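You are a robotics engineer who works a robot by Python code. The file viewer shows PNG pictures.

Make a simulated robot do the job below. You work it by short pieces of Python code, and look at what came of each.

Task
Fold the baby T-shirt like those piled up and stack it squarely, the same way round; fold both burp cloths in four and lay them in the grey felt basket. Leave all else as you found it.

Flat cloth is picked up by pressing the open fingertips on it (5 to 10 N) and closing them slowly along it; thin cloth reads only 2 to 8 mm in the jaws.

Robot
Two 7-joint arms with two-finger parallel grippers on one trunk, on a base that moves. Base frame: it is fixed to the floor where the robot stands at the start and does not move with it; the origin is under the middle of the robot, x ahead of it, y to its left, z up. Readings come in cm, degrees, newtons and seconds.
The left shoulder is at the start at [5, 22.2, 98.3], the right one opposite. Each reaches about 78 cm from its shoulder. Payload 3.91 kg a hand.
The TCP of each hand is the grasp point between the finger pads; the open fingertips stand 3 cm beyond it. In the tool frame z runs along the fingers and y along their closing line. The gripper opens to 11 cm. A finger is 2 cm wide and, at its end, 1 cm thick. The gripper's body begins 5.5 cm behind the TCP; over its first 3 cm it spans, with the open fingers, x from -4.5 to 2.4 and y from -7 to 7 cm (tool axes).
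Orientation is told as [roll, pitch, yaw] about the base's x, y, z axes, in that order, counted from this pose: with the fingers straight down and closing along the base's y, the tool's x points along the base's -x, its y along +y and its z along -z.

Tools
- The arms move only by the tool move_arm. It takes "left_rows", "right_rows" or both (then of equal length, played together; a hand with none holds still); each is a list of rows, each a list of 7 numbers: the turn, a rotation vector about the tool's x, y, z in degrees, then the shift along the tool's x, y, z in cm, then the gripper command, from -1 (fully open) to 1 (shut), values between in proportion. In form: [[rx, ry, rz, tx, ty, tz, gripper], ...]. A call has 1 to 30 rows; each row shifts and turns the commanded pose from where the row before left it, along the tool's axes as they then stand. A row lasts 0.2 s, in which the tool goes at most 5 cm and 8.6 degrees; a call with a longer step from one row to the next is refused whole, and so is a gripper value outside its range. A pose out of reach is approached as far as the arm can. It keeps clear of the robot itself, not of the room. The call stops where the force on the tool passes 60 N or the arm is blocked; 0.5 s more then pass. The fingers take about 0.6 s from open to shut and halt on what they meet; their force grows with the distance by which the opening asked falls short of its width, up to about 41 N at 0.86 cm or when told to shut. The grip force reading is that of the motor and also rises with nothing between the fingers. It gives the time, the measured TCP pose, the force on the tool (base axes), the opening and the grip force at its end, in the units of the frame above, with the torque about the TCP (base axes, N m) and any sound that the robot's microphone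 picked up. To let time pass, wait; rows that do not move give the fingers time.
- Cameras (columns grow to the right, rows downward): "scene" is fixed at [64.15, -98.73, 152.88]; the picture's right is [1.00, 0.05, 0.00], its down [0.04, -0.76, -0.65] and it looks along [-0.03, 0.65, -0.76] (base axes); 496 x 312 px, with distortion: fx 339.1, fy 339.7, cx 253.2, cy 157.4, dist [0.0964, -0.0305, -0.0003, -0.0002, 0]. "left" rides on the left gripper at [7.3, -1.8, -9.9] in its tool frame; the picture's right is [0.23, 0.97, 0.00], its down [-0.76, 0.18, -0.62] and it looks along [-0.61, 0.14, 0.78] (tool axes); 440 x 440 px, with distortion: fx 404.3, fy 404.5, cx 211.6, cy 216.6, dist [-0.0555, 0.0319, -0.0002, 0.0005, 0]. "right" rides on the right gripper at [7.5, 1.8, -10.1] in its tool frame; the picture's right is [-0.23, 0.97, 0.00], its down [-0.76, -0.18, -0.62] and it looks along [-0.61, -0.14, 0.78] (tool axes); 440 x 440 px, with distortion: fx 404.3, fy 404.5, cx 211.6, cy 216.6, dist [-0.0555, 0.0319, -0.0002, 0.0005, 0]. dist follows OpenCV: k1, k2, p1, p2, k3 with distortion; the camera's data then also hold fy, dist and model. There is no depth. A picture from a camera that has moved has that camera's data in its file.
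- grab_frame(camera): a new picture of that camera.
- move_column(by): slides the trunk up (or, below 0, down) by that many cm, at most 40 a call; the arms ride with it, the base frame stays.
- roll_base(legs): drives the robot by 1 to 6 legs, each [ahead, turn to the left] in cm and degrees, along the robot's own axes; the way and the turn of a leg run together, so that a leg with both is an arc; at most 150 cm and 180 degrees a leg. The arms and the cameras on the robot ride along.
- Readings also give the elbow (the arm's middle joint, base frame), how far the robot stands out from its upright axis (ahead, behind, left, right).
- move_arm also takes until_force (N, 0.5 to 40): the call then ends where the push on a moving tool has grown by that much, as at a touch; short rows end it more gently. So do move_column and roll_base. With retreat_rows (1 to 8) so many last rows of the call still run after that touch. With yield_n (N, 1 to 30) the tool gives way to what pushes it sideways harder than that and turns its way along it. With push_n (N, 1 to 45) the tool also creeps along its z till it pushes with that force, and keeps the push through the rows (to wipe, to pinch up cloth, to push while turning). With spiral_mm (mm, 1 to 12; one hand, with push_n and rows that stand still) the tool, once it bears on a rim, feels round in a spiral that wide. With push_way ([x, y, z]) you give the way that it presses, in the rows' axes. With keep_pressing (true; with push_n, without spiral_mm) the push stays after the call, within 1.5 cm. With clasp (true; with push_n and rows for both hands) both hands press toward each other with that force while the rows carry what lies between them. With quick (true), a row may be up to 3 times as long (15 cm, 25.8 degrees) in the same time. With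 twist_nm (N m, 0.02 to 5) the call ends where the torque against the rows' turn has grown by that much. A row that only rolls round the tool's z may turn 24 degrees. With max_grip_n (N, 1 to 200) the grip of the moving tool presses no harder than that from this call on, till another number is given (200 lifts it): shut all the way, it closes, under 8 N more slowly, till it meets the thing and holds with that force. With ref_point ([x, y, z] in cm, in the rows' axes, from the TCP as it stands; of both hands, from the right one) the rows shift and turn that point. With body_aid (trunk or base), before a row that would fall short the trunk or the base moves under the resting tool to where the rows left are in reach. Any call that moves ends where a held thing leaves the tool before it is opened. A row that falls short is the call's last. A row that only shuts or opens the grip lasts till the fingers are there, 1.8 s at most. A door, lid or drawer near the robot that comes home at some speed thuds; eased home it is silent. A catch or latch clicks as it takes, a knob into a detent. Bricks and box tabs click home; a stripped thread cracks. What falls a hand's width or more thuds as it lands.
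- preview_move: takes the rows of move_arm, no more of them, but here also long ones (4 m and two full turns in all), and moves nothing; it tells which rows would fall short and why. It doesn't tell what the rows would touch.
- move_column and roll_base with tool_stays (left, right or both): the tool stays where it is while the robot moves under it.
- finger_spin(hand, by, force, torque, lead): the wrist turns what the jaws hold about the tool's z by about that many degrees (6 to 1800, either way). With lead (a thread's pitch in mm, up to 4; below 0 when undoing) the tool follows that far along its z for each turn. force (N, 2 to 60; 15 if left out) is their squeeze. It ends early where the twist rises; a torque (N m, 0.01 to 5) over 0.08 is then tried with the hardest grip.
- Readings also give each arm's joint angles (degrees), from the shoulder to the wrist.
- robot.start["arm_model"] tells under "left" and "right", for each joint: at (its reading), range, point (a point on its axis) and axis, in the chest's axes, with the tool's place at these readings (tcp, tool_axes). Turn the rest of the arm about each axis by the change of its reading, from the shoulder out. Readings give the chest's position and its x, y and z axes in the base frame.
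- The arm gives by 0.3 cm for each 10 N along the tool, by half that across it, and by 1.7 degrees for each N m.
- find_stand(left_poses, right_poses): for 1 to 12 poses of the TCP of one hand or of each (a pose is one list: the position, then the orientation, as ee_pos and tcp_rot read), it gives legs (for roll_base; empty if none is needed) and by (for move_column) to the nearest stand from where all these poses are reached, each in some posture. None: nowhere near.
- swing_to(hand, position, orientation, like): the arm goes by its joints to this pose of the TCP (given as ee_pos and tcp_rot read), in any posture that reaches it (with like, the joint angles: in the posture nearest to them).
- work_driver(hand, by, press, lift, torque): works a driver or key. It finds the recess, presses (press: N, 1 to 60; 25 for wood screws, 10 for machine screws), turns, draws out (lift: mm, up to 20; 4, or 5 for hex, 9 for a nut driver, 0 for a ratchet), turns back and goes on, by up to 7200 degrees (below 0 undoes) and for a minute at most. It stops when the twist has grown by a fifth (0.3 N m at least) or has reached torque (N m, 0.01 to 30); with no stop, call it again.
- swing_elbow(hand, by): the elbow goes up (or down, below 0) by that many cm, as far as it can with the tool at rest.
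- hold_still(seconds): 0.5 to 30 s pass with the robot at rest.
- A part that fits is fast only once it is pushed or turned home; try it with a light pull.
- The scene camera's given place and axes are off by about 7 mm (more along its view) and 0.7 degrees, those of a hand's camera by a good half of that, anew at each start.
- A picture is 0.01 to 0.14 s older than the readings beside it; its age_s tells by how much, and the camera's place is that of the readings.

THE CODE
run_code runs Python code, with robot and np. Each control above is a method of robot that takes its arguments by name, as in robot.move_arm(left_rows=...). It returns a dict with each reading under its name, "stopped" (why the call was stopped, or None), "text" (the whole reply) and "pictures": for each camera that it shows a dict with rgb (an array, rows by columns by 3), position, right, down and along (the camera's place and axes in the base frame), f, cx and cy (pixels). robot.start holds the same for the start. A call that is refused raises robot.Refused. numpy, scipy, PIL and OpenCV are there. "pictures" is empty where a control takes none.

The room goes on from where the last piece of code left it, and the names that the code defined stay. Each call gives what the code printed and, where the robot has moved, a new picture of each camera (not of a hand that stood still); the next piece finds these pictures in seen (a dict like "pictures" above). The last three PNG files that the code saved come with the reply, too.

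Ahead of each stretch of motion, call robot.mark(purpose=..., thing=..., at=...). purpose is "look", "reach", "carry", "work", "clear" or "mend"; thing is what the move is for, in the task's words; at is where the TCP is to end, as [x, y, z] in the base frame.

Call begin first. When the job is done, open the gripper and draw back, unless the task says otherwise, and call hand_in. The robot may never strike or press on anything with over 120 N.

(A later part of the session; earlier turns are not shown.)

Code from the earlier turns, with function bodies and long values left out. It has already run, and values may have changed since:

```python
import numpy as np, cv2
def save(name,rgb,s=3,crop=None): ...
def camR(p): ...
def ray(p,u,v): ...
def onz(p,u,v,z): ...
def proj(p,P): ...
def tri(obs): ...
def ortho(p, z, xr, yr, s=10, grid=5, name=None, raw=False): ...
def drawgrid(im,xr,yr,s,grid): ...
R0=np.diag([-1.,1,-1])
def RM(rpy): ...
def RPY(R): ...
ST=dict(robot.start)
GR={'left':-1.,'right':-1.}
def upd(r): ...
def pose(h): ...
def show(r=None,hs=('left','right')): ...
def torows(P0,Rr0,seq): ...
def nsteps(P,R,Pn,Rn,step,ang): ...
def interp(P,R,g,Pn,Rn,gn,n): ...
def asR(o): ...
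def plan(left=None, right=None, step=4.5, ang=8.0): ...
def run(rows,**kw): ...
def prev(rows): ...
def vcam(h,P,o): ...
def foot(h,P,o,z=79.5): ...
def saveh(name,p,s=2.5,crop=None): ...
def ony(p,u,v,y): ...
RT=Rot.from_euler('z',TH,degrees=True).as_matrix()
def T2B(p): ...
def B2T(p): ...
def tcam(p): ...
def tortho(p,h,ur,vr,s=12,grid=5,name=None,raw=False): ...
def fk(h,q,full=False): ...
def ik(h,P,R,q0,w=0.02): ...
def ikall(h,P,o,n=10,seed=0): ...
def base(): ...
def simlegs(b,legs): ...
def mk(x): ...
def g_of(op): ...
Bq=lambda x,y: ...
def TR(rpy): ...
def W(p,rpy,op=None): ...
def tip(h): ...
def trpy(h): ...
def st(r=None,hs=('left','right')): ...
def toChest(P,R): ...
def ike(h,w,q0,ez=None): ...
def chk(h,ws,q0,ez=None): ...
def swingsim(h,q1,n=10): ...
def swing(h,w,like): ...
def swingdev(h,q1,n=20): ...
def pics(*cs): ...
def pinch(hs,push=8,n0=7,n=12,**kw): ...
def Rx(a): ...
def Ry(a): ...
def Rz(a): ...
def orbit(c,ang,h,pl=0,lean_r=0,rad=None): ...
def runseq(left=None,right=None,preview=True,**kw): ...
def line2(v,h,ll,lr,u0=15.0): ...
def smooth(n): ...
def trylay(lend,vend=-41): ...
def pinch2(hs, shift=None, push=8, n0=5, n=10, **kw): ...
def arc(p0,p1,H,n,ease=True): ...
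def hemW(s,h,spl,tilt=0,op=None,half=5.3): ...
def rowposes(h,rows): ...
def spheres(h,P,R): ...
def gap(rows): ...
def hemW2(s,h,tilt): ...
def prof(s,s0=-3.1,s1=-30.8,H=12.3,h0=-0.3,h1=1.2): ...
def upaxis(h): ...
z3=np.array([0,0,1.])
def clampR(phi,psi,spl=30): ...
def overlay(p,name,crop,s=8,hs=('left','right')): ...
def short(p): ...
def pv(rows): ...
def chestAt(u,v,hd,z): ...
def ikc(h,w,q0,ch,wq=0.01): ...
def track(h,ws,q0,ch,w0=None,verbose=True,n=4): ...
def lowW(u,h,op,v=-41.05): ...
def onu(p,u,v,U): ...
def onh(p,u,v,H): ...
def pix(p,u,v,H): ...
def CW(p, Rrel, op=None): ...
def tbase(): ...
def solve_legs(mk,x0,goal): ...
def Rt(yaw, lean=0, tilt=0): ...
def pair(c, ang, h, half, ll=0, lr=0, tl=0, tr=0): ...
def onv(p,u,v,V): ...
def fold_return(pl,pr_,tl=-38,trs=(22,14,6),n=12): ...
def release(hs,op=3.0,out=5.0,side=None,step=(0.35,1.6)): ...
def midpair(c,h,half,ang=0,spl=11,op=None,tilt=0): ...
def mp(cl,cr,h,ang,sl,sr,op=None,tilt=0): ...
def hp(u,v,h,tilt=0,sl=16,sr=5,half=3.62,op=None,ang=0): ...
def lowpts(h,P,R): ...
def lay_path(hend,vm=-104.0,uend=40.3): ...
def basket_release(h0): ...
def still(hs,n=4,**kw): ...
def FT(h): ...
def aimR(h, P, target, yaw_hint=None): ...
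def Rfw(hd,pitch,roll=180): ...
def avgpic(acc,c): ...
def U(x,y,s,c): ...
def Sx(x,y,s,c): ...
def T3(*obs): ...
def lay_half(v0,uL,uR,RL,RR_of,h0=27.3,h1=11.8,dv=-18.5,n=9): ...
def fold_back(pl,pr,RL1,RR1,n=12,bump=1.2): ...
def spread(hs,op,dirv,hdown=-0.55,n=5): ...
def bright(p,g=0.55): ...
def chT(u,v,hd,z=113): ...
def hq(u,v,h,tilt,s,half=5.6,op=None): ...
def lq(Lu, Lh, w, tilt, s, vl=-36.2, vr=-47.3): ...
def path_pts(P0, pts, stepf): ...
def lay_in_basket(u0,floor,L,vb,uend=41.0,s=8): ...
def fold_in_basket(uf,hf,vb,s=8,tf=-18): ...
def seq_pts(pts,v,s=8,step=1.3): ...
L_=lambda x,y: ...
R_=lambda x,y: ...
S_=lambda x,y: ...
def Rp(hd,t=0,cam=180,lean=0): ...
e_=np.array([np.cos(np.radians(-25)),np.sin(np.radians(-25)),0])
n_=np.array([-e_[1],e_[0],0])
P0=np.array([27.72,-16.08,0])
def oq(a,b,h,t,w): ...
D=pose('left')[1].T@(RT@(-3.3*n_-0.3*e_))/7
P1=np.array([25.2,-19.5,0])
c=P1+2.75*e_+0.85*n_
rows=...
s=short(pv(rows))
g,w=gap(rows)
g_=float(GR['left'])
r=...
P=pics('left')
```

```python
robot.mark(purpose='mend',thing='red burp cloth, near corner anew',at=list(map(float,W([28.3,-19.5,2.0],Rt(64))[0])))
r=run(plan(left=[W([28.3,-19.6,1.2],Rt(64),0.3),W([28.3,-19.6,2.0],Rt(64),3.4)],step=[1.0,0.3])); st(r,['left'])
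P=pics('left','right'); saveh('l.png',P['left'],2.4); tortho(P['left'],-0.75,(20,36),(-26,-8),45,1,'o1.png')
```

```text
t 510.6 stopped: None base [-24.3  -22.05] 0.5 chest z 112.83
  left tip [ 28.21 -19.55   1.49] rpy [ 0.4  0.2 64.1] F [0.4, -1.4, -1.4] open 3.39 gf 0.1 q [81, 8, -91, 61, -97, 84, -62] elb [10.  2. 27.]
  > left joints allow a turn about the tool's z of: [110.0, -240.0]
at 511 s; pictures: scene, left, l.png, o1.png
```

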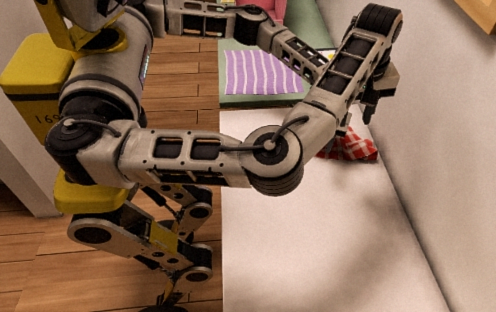

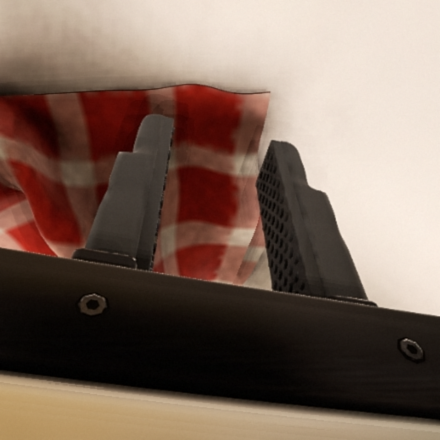

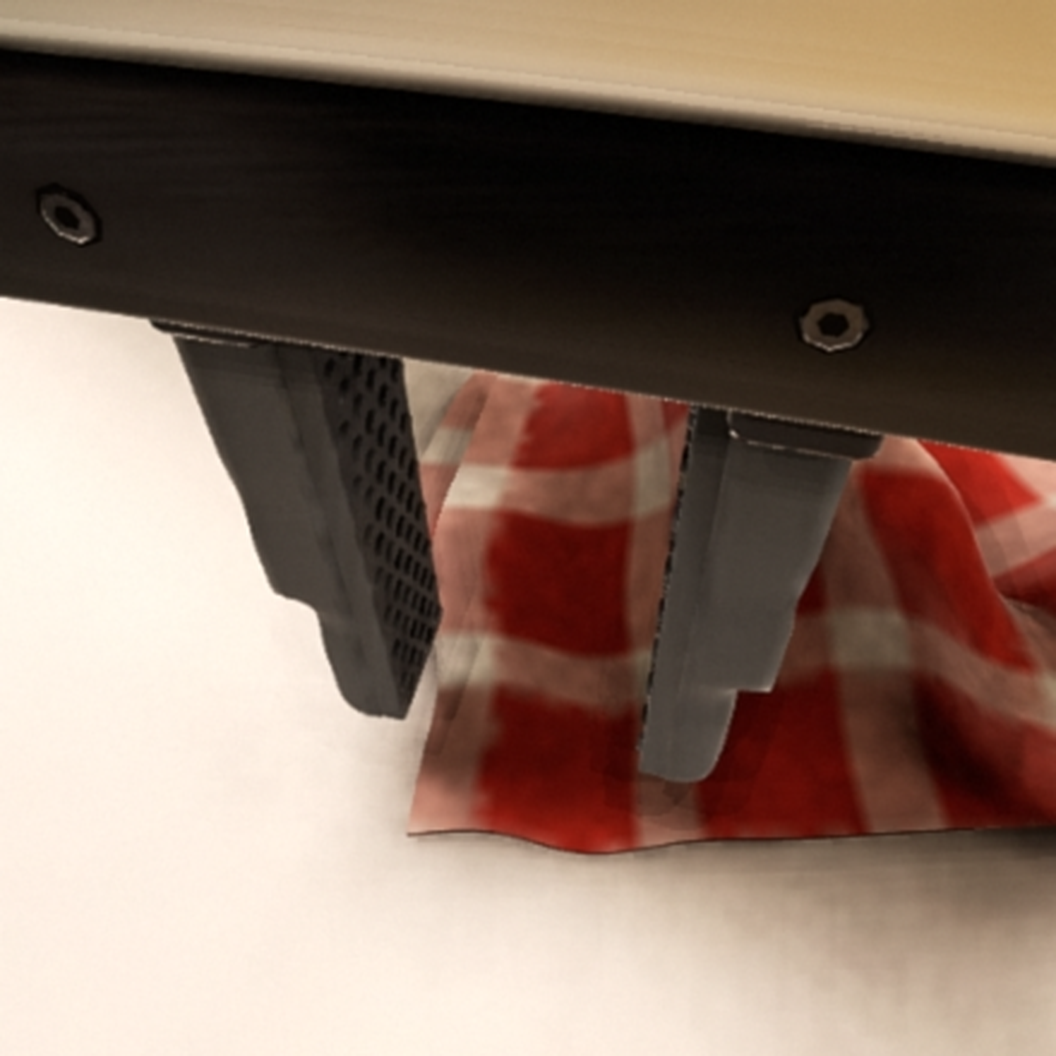

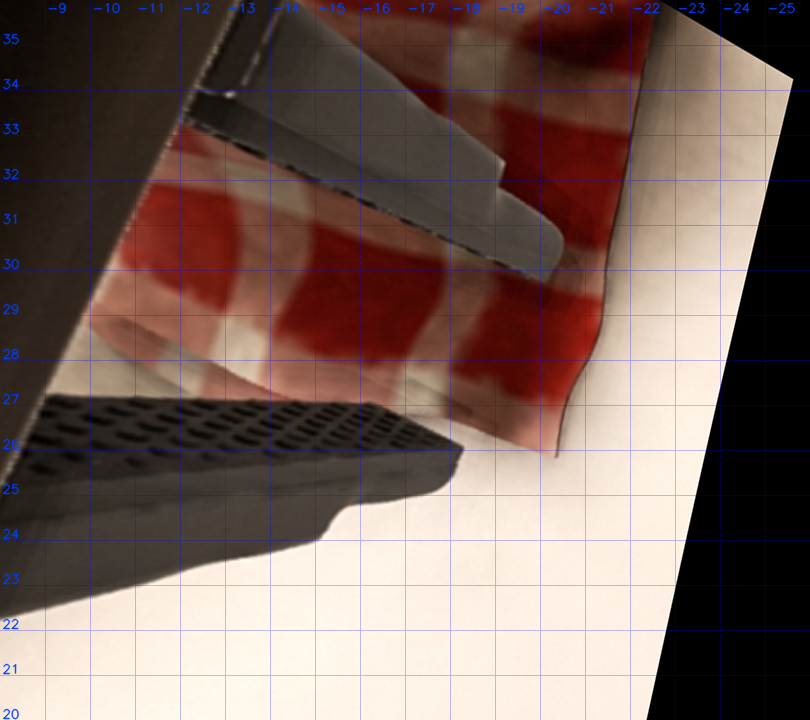

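```python
r=run(plan(left=[W([29.15,-19.8,0.6],Rt(73),3.8),W([29.15,-19.8,-0.65],Rt(73),3.8)],step=[0.7,0.45]))
robot.mark(purpose='work',thing='red burp cloth, pinch the near corner',at=list(map(float,W([29.15,-19.8,-0.8],Rt(73))[0])))
g0=float(GR['left']); r=run({'left_rows':[[0,0,0,0,0,0,g0]]*3+[[0,0,0,0,0,0,float(g_of(o))] for o in(3.4,3.0,2.6,2.2)]},push_n=7)
st(r,['left']); P=pics('left'); saveh('l.png',bright(P['left'],0.7),2.4)
```

```text
t 514.3 stopped: None base [-24.3  -22.05] 0.5 chest z 112.83
  left tip [ 29.21 -19.83  -0.83] rpy [-0.3  0.  72.9] F [1.9, 0.0, 6.0] open 2.15 gf 0.6 q [78, 5, -92, 56, -98, 81, -56] elb [10.  1. 26.]
  > left joints allow a turn about the tool's z of: [110.0, -230.0]
at 514 s; pictures: scene, left, l.png
```

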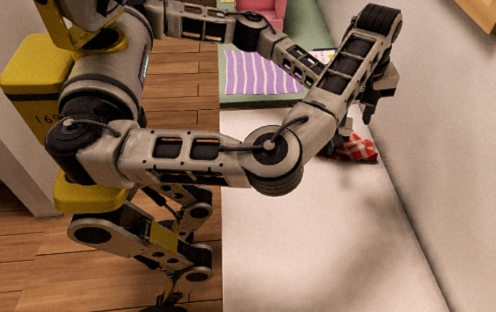

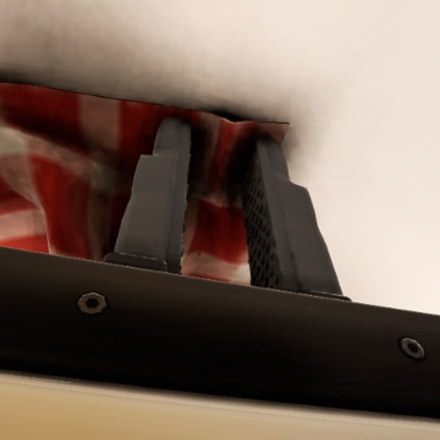

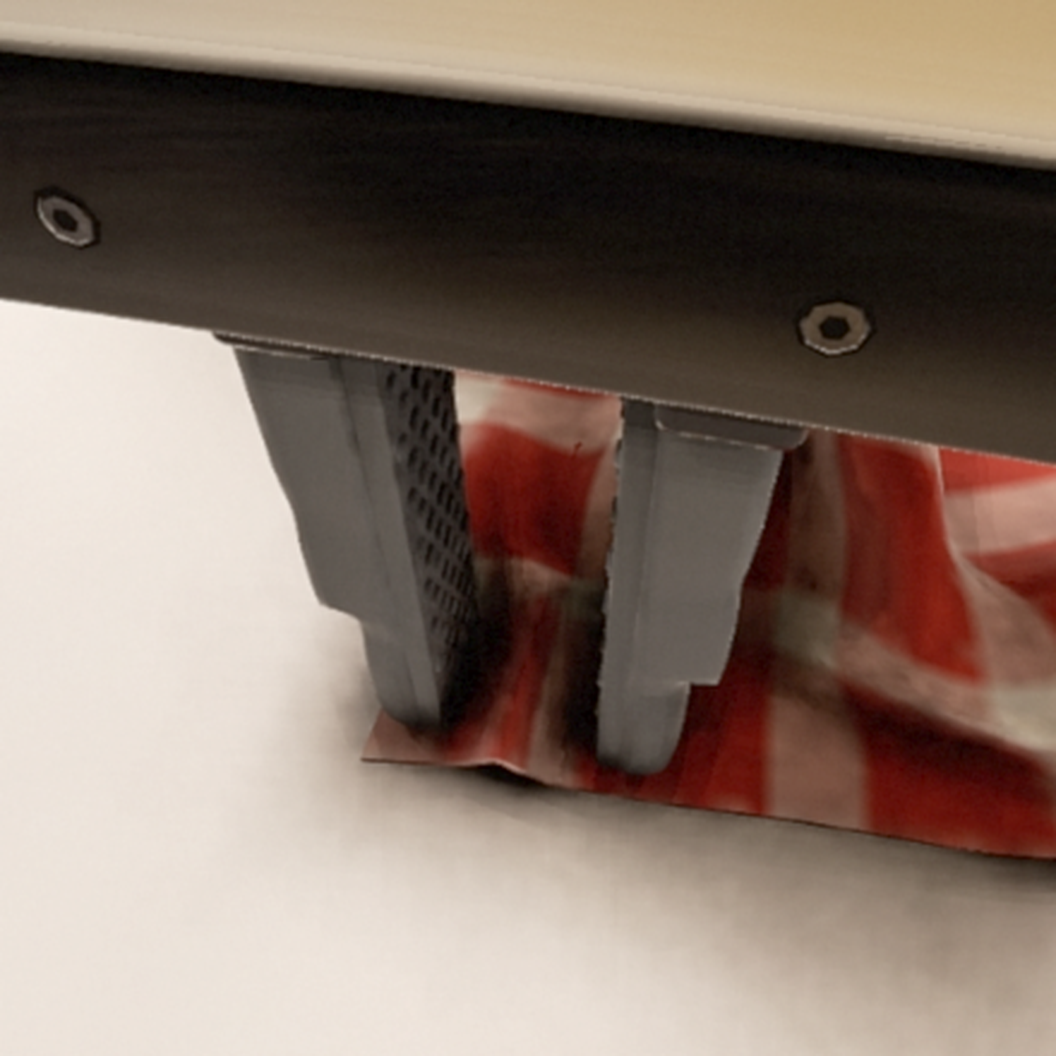

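```python
r=run({'left_rows':[[0,0,0,0,0,0,float(g_of(o))] for o in(1.75,1.3,0.85)]+[[0,0,0,0,0,0,1.]]},push_n=7)
st(r,['left']); P=pics('left'); saveh('l.png',bright(P['left'],0.7),2)
```

```text
t 525.2 stopped: None base [-24.3  -22.05] 0.5 chest z 112.83
  left tip [ 29.22 -19.86  -0.84] rpy [-0.3  0.1 72.8] F [0.8, -0.8, 6.9] open 0.27 gf 20.8 q [78, 5, -92, 56, -98, 81, -56] elb [10.  1. 26.]
  > left joints allow a turn about the tool's z of: [110.0, -230.0]
at 525 s; pictures: scene, left, l.png
```

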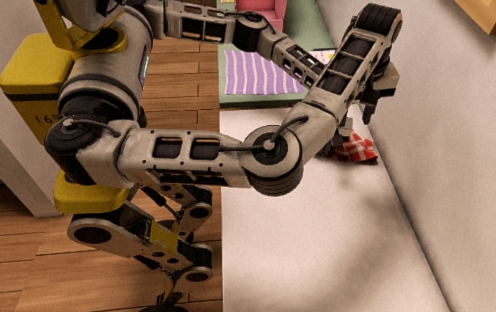

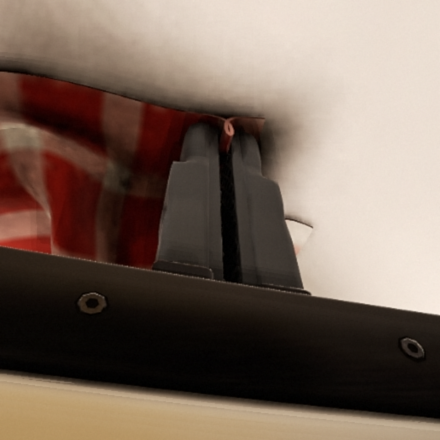

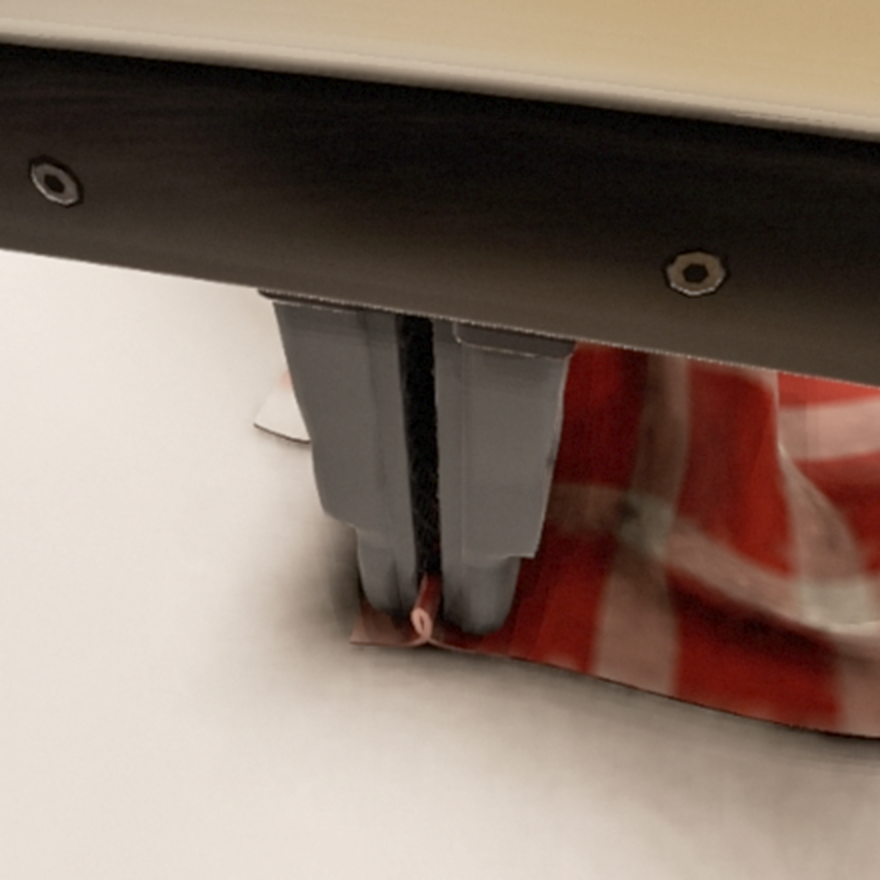

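```python
def Rtl(yaw,fw=0): return RT@Ry(-fw)@Rz(yaw)@R0
Lw=[W([29,-19.3,7],Rtl(73)),W([27,-18,22],Rtl(73,8)),W([24,-18,42],Rtl(73,24))]
Rw=[W([25,-36,22],Rfw(-60,10),4),W([14,-42,21],Rfw(0,35),4),W([8,-38,21],Rfw(48,62),4)]
rows=plan(left=Lw,right=Rw,step=[1.6,2.2,2.6]); s=short(pv(rows)); g,w=gap(rows); print(s,len(rows['left_rows']))
if s=='OK' and g>1.5:
    robot.mark(purpose='work',thing='red burp cloth, lift by one corner to open it',at=list(map(float,Lw[-1][0])))
    r=run(rows); st(r)
    P=pics(); saveh('l.png',P['left'],2); saveh('r.png',P['right'],2); save('s.png',P['scene']['rgb'],4,(220,0,440,220))
```

```text
hand gap 3.2 (row 5), wall 7.5
right hand would fall short: row 15, 16, 17, 18, 19, 20, 21, 22 (row 15: joint 4 at its end (1 is at the shoulder); short by 0.8 cm and 6.0 degrees; the last pose is in reach  22
at 525 s; pictures: scene
```

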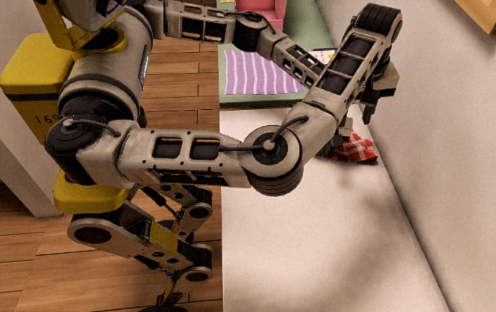

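```python
Rw=[W([28,-37,22],Rfw(-55,8),4),W([25,-41,23],Rfw(15,32),4),W([22,-38,25],Rfw(82,72),4)]
rows=plan(left=Lw,right=Rw,step=[1.6,2.2,2.6],ang=8.4); s=short(pv(rows)); g,w=gap(rows); print(s,len(rows['left_rows']))
if s=='OK' and g>1.5:
    robot.mark(purpose='work',thing='red burp cloth, lift by one corner to open it',at=list(map(float,Lw[-1][0])))
    r=run(rows); st(r)
    P=pics(); saveh('l.png',P['left'],2); saveh('r.png',P['right'],2); save('s.png',P['scene']['rgb'],4,(220,0,440,220))
```

```text
hand gap 1.9 (row 9), wall 7.5
OK 24
t 530.6 stopped: None base [-24.3  -22.05] 0.5 chest z 112.83
  left tip [ 24.06 -18.14  41.46] rpy [-22.8  -7.1  74.7] F [2.6, 1.1, -2.1] open 0.27 gf 20.3 q [127, 14, -85, 74, -80, 102, -46] elb [ 4.  5. 50.]
  right tip [ 22.11 -38.04  25.02] rpy [ -0.4  72.3 -98.4] F [-0.9, 1.5, -0.4] open 4.02 gf 0.0 q [70, 68, -65, 99, -33, 57, -69] elb [ -7. -71.  28.]
  > left joints allow a turn about the tool's z of: [120.0, -220.0]
  > right joints allow a turn about the tool's z of: [270.0, -110.0]
at 531 s; pictures: scene, right, left, l.png, r.png, s.png
```

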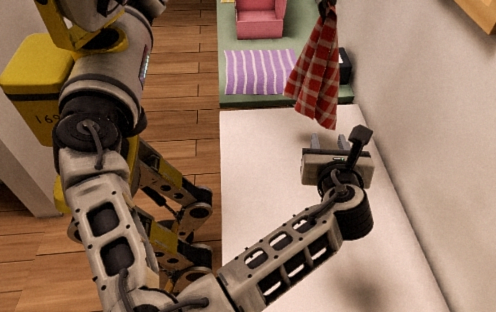

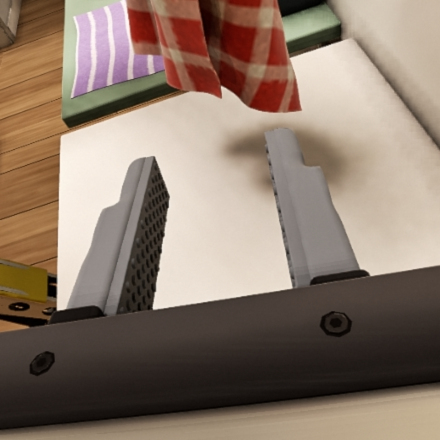

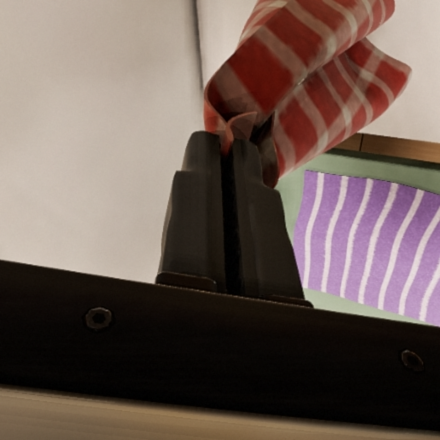

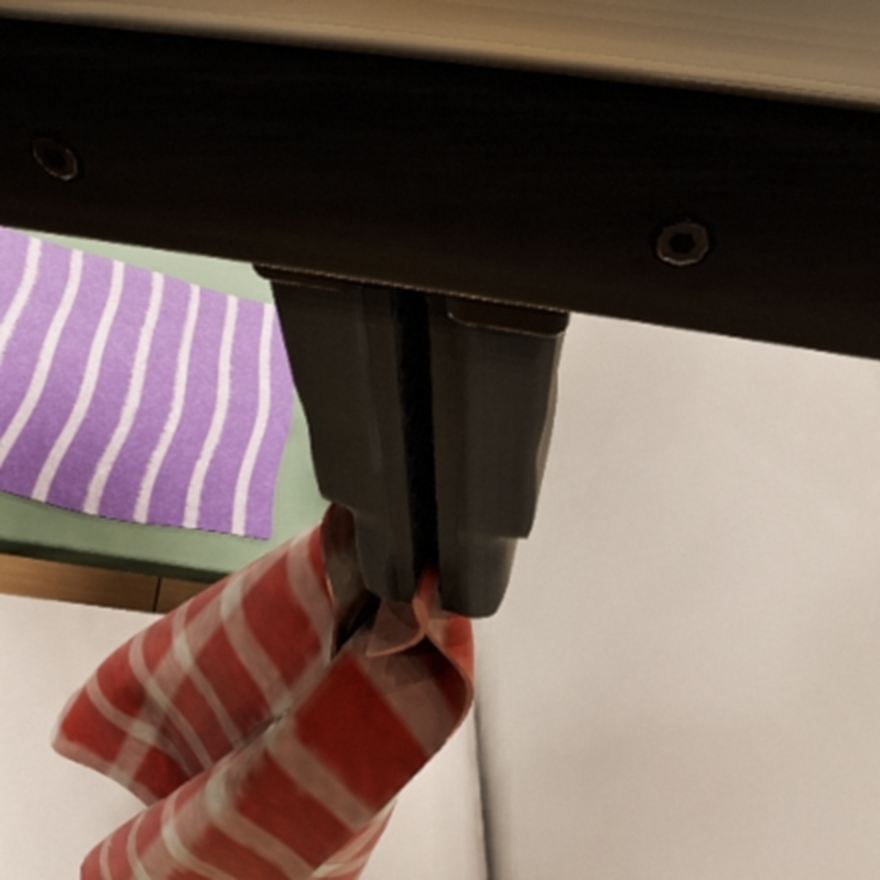

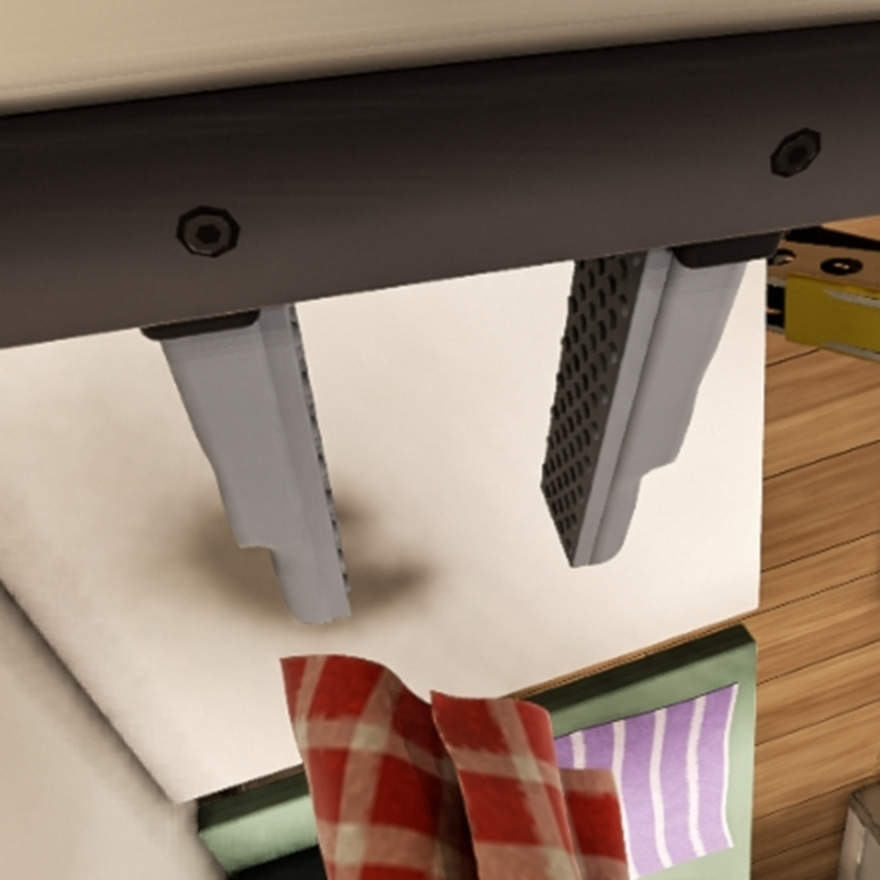

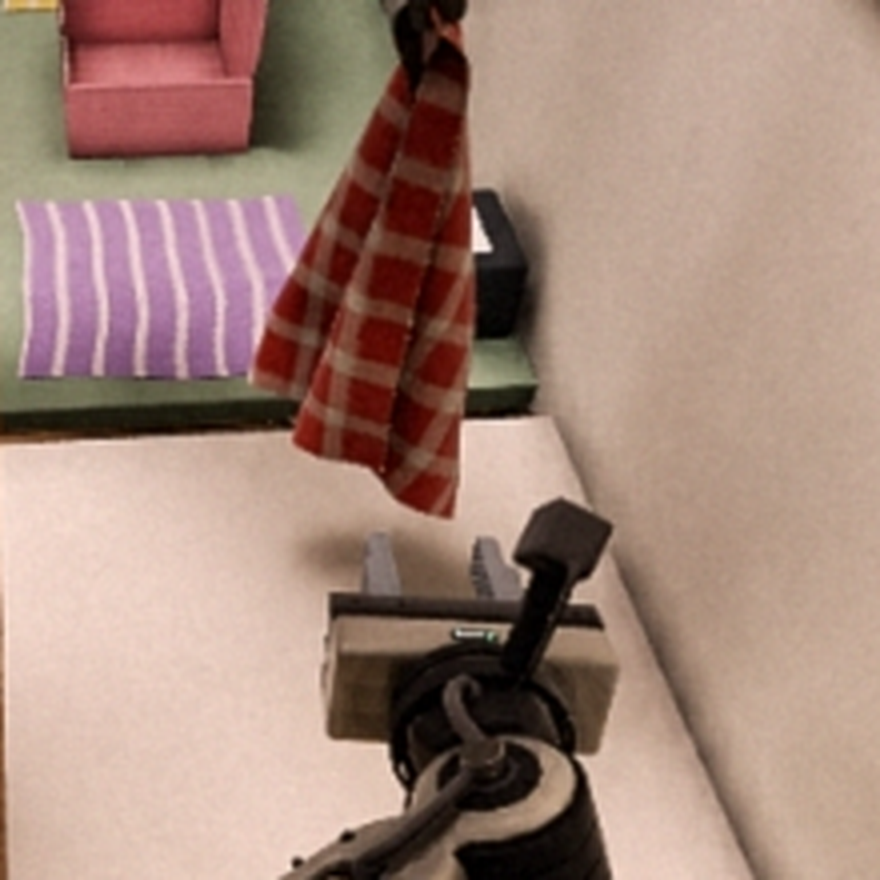

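```python
acc=[pics() for _ in range(8)]; Pl=avgpic(acc,'left');Pr=avgpic(acc,'right');Ps=avgpic(acc,'scene')
print([round(float(np.abs(np.asarray(a['right']['rgb']).astype(float)-Pr['rgb'])[0:120,120:310].mean()),2) for a in acc])
save('r.png',bright(Pr,0.7)['rgb'],6,(110,0,320,130)); save('s.png',bright(Ps,0.6)['rgb'],8,(270,0,350,140)); save('l.png',bright(Pl,0.7)['rgb'],5,(190,0,430,200))
```

```text
[7.85, 4.95, 3.57, 1.05, 2.37, 1.77, 3.81, 3.59]
at 534 s; pictures: r.png, s.png, l.png
```

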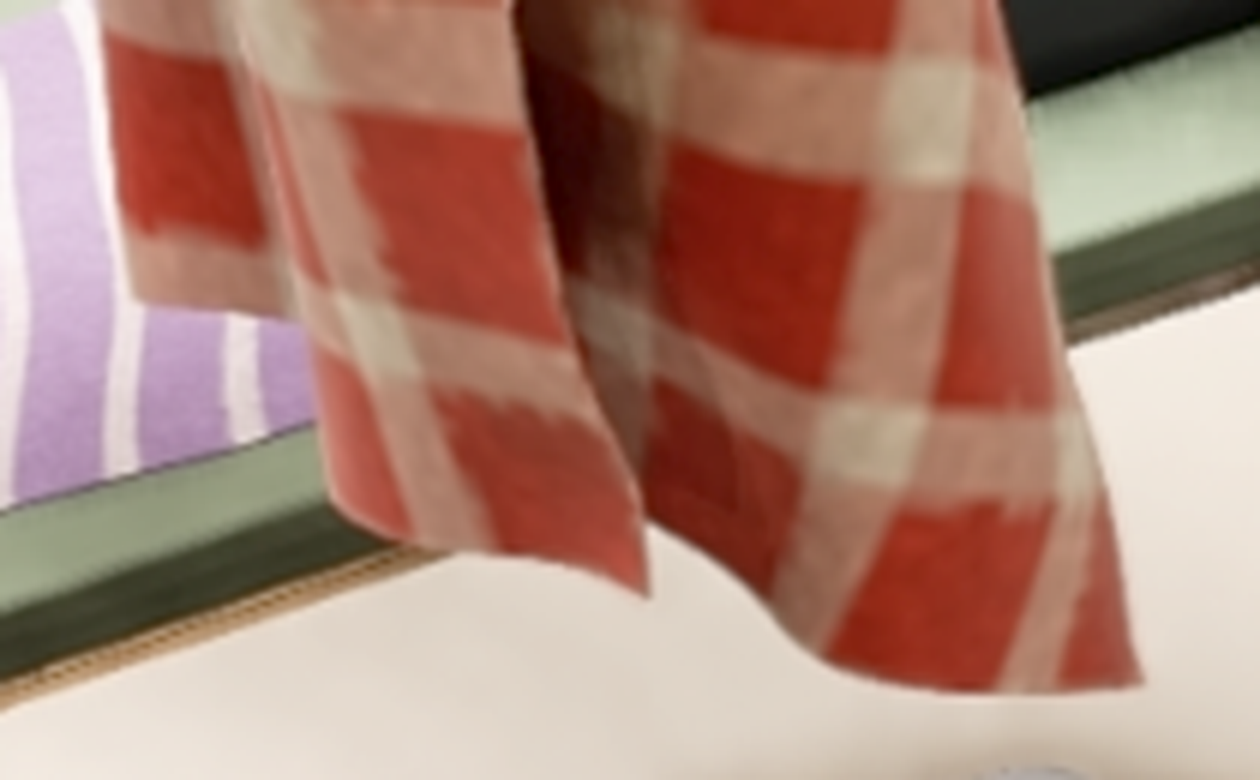

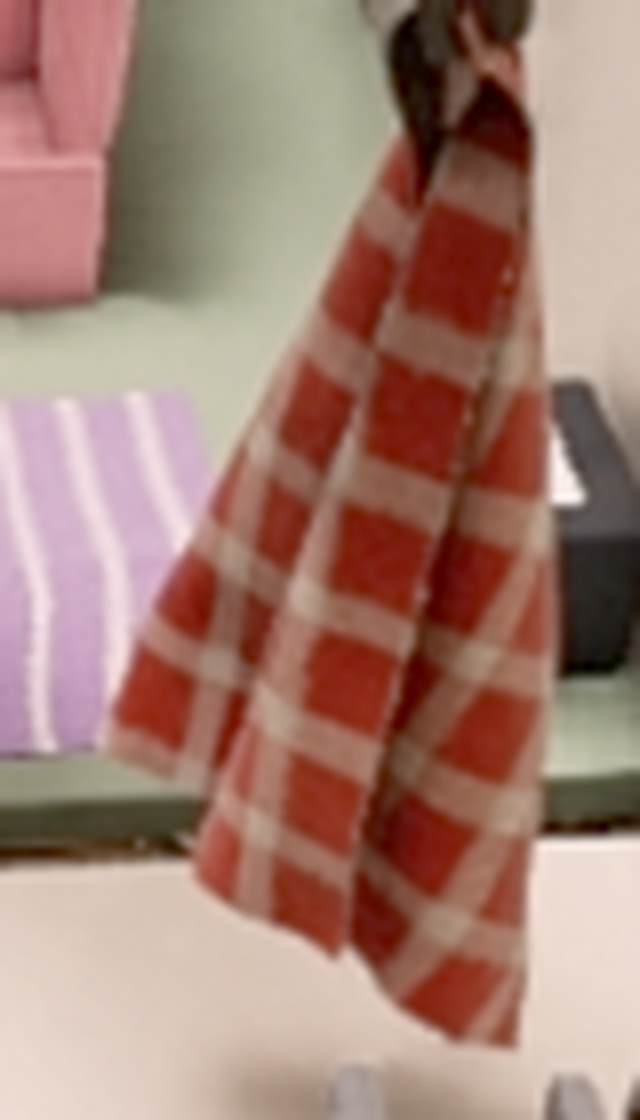

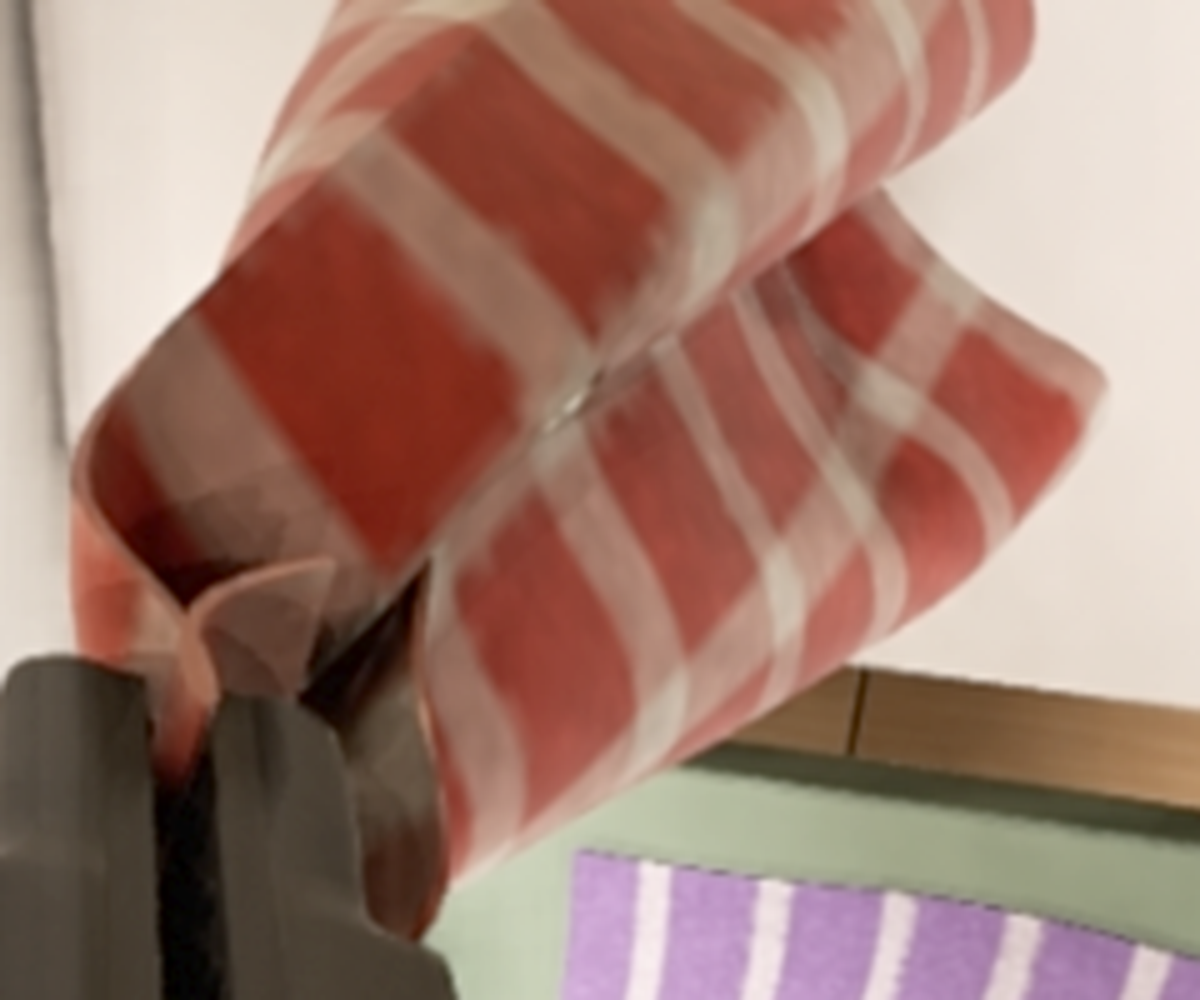

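```python
acc=[pics() for _ in range(4)]; Pl=avgpic(acc,'left');Pr=avgpic(acc,'right');Ps=avgpic(acc,'scene')
print([round(float(np.abs(np.asarray(a['right']['rgb']).astype(float)-Pr['rgb'])[0:120,120:310].mean()),2) for a in acc])
save('r.png',bright(Pr,0.7)['rgb'],6,(110,0,320,130)); save('s.png',bright(Ps,0.6)['rgb'],12,(275,60,345,140))
```

```text
[6.18, 13.15, 3.47, 2.09]
at 534 s; pictures: r.png, s.png
```

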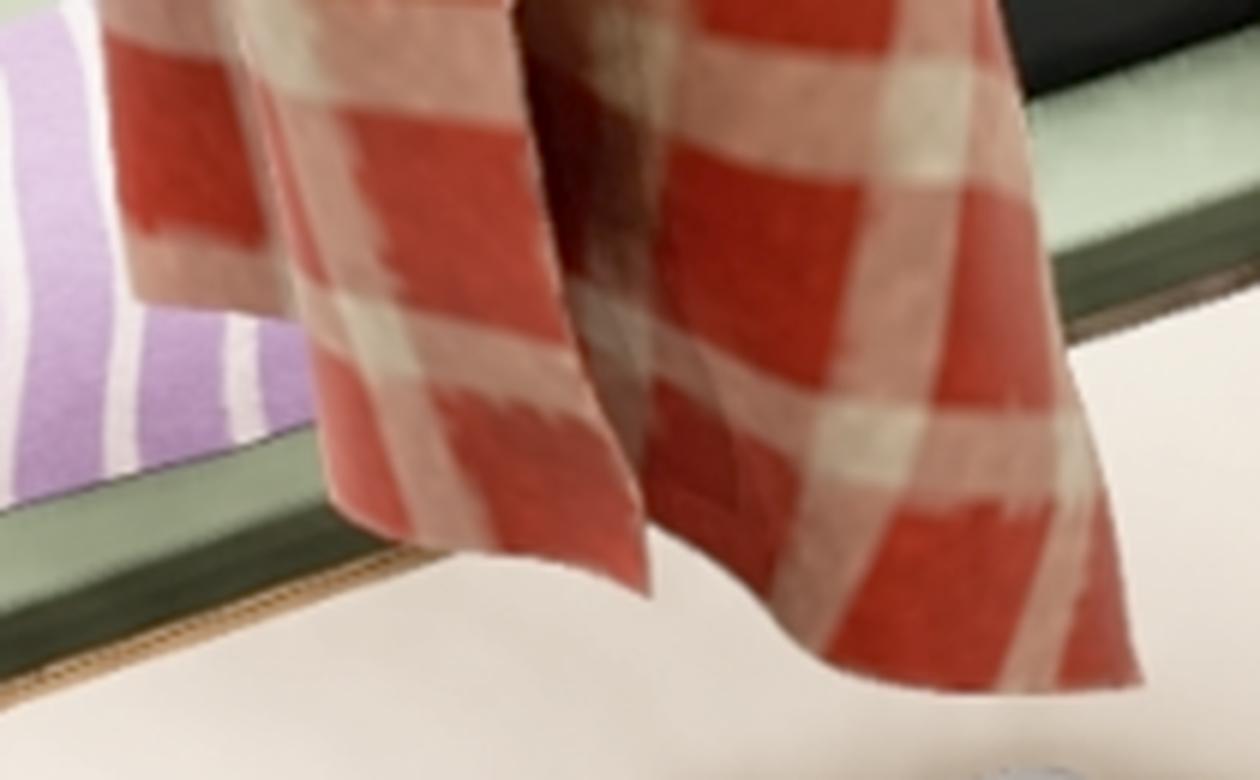

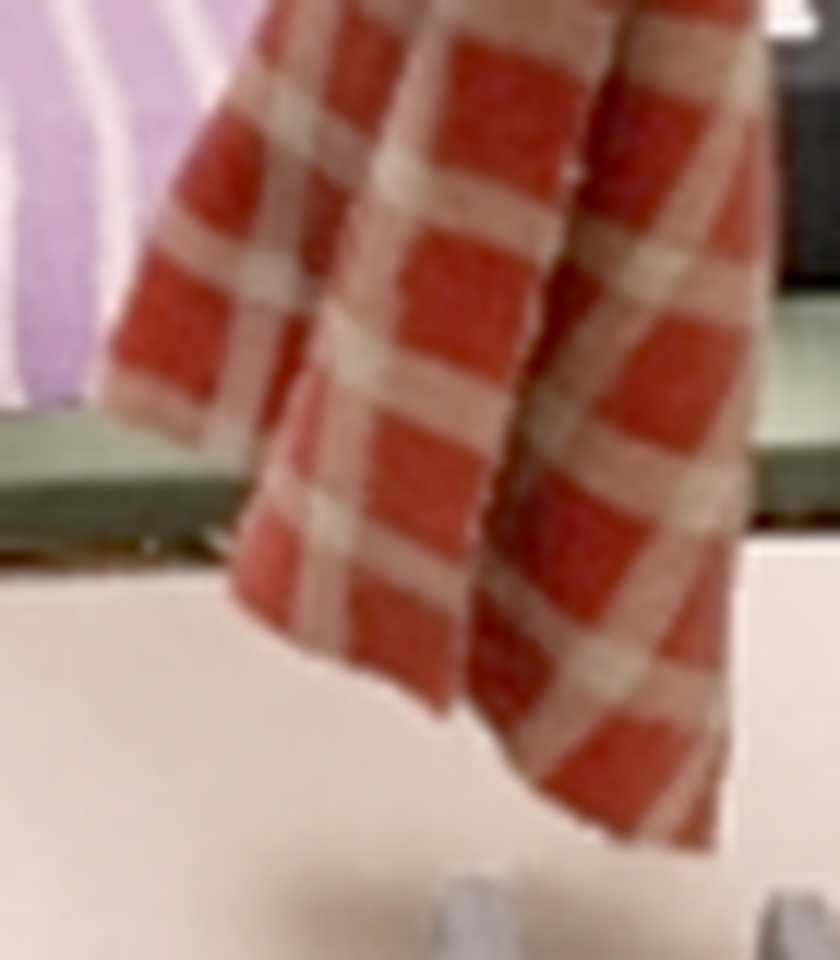

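```python
R_=lambda x,y:(Pr,*Sx(x,y,6,(110,0))); S_=lambda x,y:(Ps,*Sx(x,y,12,(275,60)))
pts={'Q':((648,597),(445,718)),'x11':((375,335),(332,520)),'x21':((290,45),(358,360)),'e1':((580,385),(462,592)),'e2':((520,65),(495,425)),'b1':((452,548),(322,655)),'fold':((335,505),(232,595)),'lobe x':((868,437),(608,668)),'lobe end':((1143,683),(715,852)),'R lobe':((132,298),(98,400))}
X={}
for k,(a,b) in pts.items():
    X[k],res=T3(R_(*a),S_(*b)); print(k,X[k],res,'dist',np.linalg.norm(X[k]-tip('left')).round(1))
def atdist(p,uv,c,d):
    q=tcam(p); o=np.array(q['position']); r=ray(q,*uv); b=(o-c)@r; D=b*b-((o-c)@(o-c)-d*d); return [(o+r*(-b+s*np.sqrt(D))).round(1) for s in(-1,1)]
for d in(26,27,28): print(d,atdist(Pr,Sx(648,597,6,(110,0)),tip('left'),d))
```

```text
Q [ 23.68 -21.72  14.16] [0.12, 0.12] dist 27.5
x11 [ 21.24 -19.7   17.94] [0.09, 0.09] dist 23.7
x21 [ 21.4  -19.33  21.67] [0.06, 0.06] dist 20.0
e1 [ 23.55 -21.73  17.63] [0.08, 0.08] dist 24.1
e2 [ 23.84 -21.13  21.42] [0.02, 0.02] dist 20.3
b1 [ 21.3  -20.3   14.84] [0.09, 0.09] dist 26.8
fold [ 19.81 -17.94  14.47] [0.14, 0.14] dist 27.3
lobe x [ 27.06 -21.31  15.08] [0.02, 0.02] dist 26.7
lobe end [ 31.44 -18.65   6.66] [0.1, 0.1] dist 35.6
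R lobe [ 17.57 -12.6   15.5 ] [0.18, 0.18] dist 27.3
26 [array([ 22.7, -41.7,  30.5]), array([ 23.5, -24.4,  16.2])]
27 [array([ 22.6, -43.3,  31.9]), array([ 23.6, -22.7,  14.9])]
28 [array([ 22.6, -44.8,  33.1]), array([ 23.7, -21.3,  13.6])]
at 534 s; pictures: none, as the robot has not moved
```

```python
print('x31',T3(R_(622,330),S_(500,575)))
hd=125; d_=np.array([np.cos(np.radians(hd)),np.sin(np.radians(hd)),0]); l_=np.array([d_[1],-d_[0],0]); E=np.array([23.62,-21.7,15.7]); RQ=Rfw(hd,70)
def qp(d,l=-1.25,op=3.2): return W(E+d*d_+l*l_-z3*(d-1.2)*np.tan(np.radians(20)),RQ,op)
rows=plan(right=[W([26.5,-31,20.5],Rfw(110,71),3.4),qp(-2.2)],step=[2.2,1.3]); s=short(pv(rows)); g,w=gap(rows); print(s)
if s=='OK' and g>1.5:
    robot.mark(purpose='reach',thing='red burp cloth, second corner',at=list(map(float,qp(2.2)[0])))
    r=run(rows); st(r,['right'])
    P=pics(); Pr4=P['right']; save('r.png',bright(P['right'],0.7)['rgb'],2.4); save('s.png',bright(P['scene'],0.6)['rgb'],8,(270,40,400,170))
```

```text
x31 (array([ 24.19, -21.99,  18.31]), [0.02, 0.02])
hand gap 16.6 (row 12), wall 3.8
OK
t 536.4 stopped: None base [-24.3  -22.05] 0.5 chest z 112.83
  right tip [ 23.77 -24.24  16.83] rpy [  0.3  69.9 -54.6] F [2.8, -0.6, 1.2] open 3.31 gf 0.1 q [75, 19, -72, 46, -40, 99, -94] elb [  9. -52.  25.]
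  > right joints allow a turn about the tool's z of: [290.0, -80.0]
at 536 s; pictures: scene, right, r.png, s.png
```

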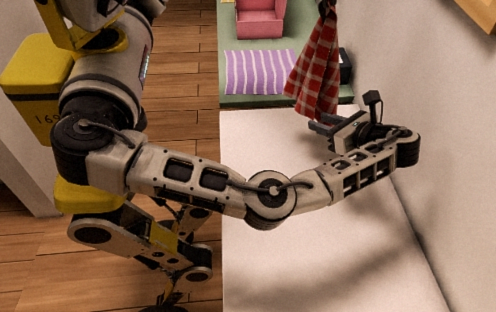

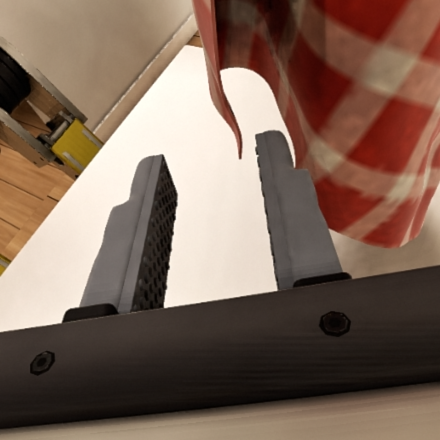

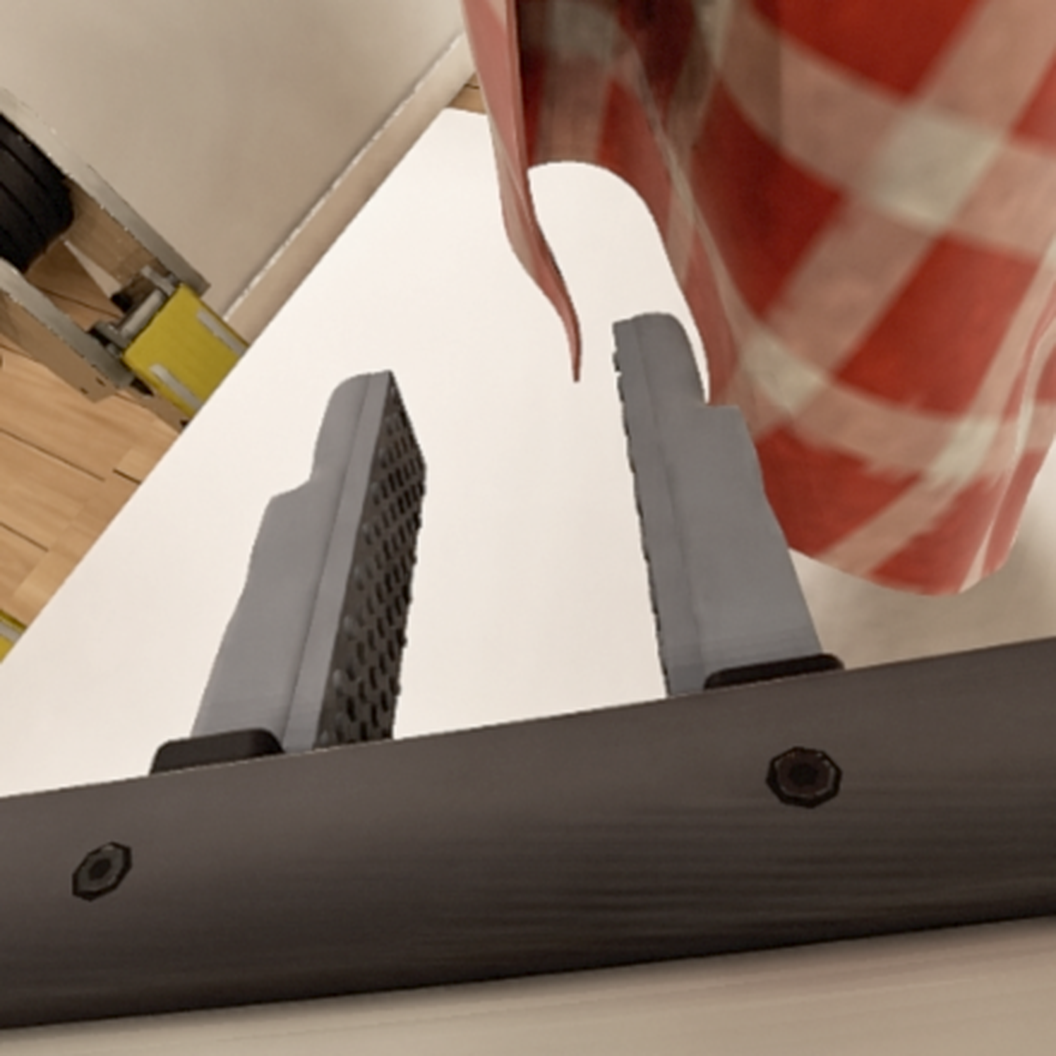

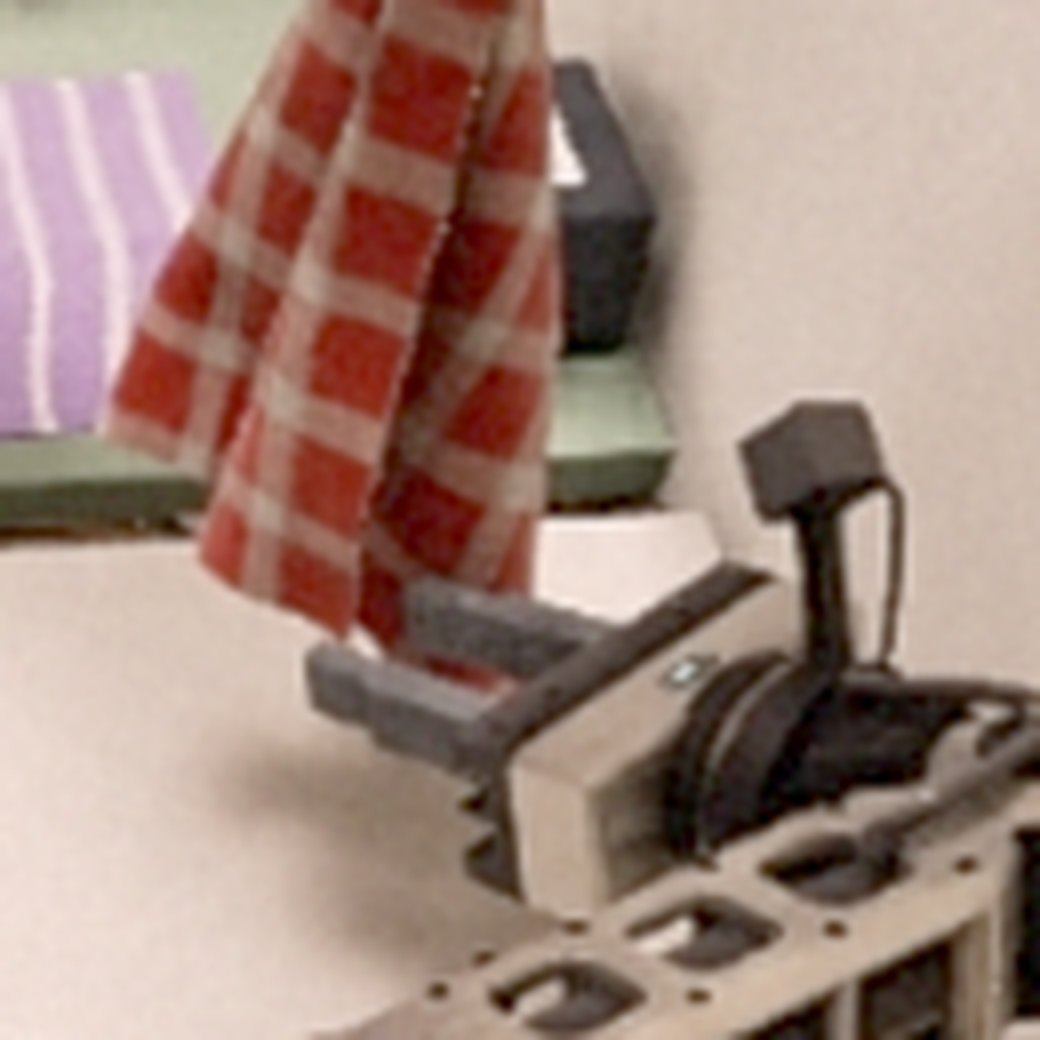

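```python
Qx,res=T3((Pr4,*Sx(577,382,2.4,(0,0))),R_(648,597),S_(445,718)); print(Qx,res)
def inhand(h,X): 
    R=RT.T@pose(h)[1]; return (R.T@(np.array(X)-tip(h))).round(2)
print('Q in hand',inhand('right',Qx))
E=np.array([Qx[0]-0.05,Qx[1],Qx[2]+1.55])
if max(res)<0.4:
    rows=plan(right=[qp(2.3,-1.1)],step=0.75); s=short(pv(rows)); print(s)
    if s=='OK':
        r=run(rows); st(r,['right'])
        P=pics(); save('r.png',bright(P['right'],0.7)['rgb'],2.4); save('s.png',bright(P['scene'],0.6)['rgb'],8,(270,40,400,170))
```

```text
[ 23.58 -22.4   14.67] [0.13, 0.08, 0.21]
Q in hand [-1.47  0.89  2.26]
OK
t 538.2 stopped: None base [-24.3  -22.05] 0.5 chest z 112.87
  right tip [ 21.32 -21.07  15.84] rpy [  0.3  69.9 -54.7] F [1.5, 0.1, -1.3] open 3.31 gf 0.0 q [73, 20, -74, 57, -39, 90, -91] elb [  8. -53.  24.]
  > right joints allow a turn about the tool's z of: [290.0, -90.0]
at 538 s; pictures: scene, right, r.png, s.png
```

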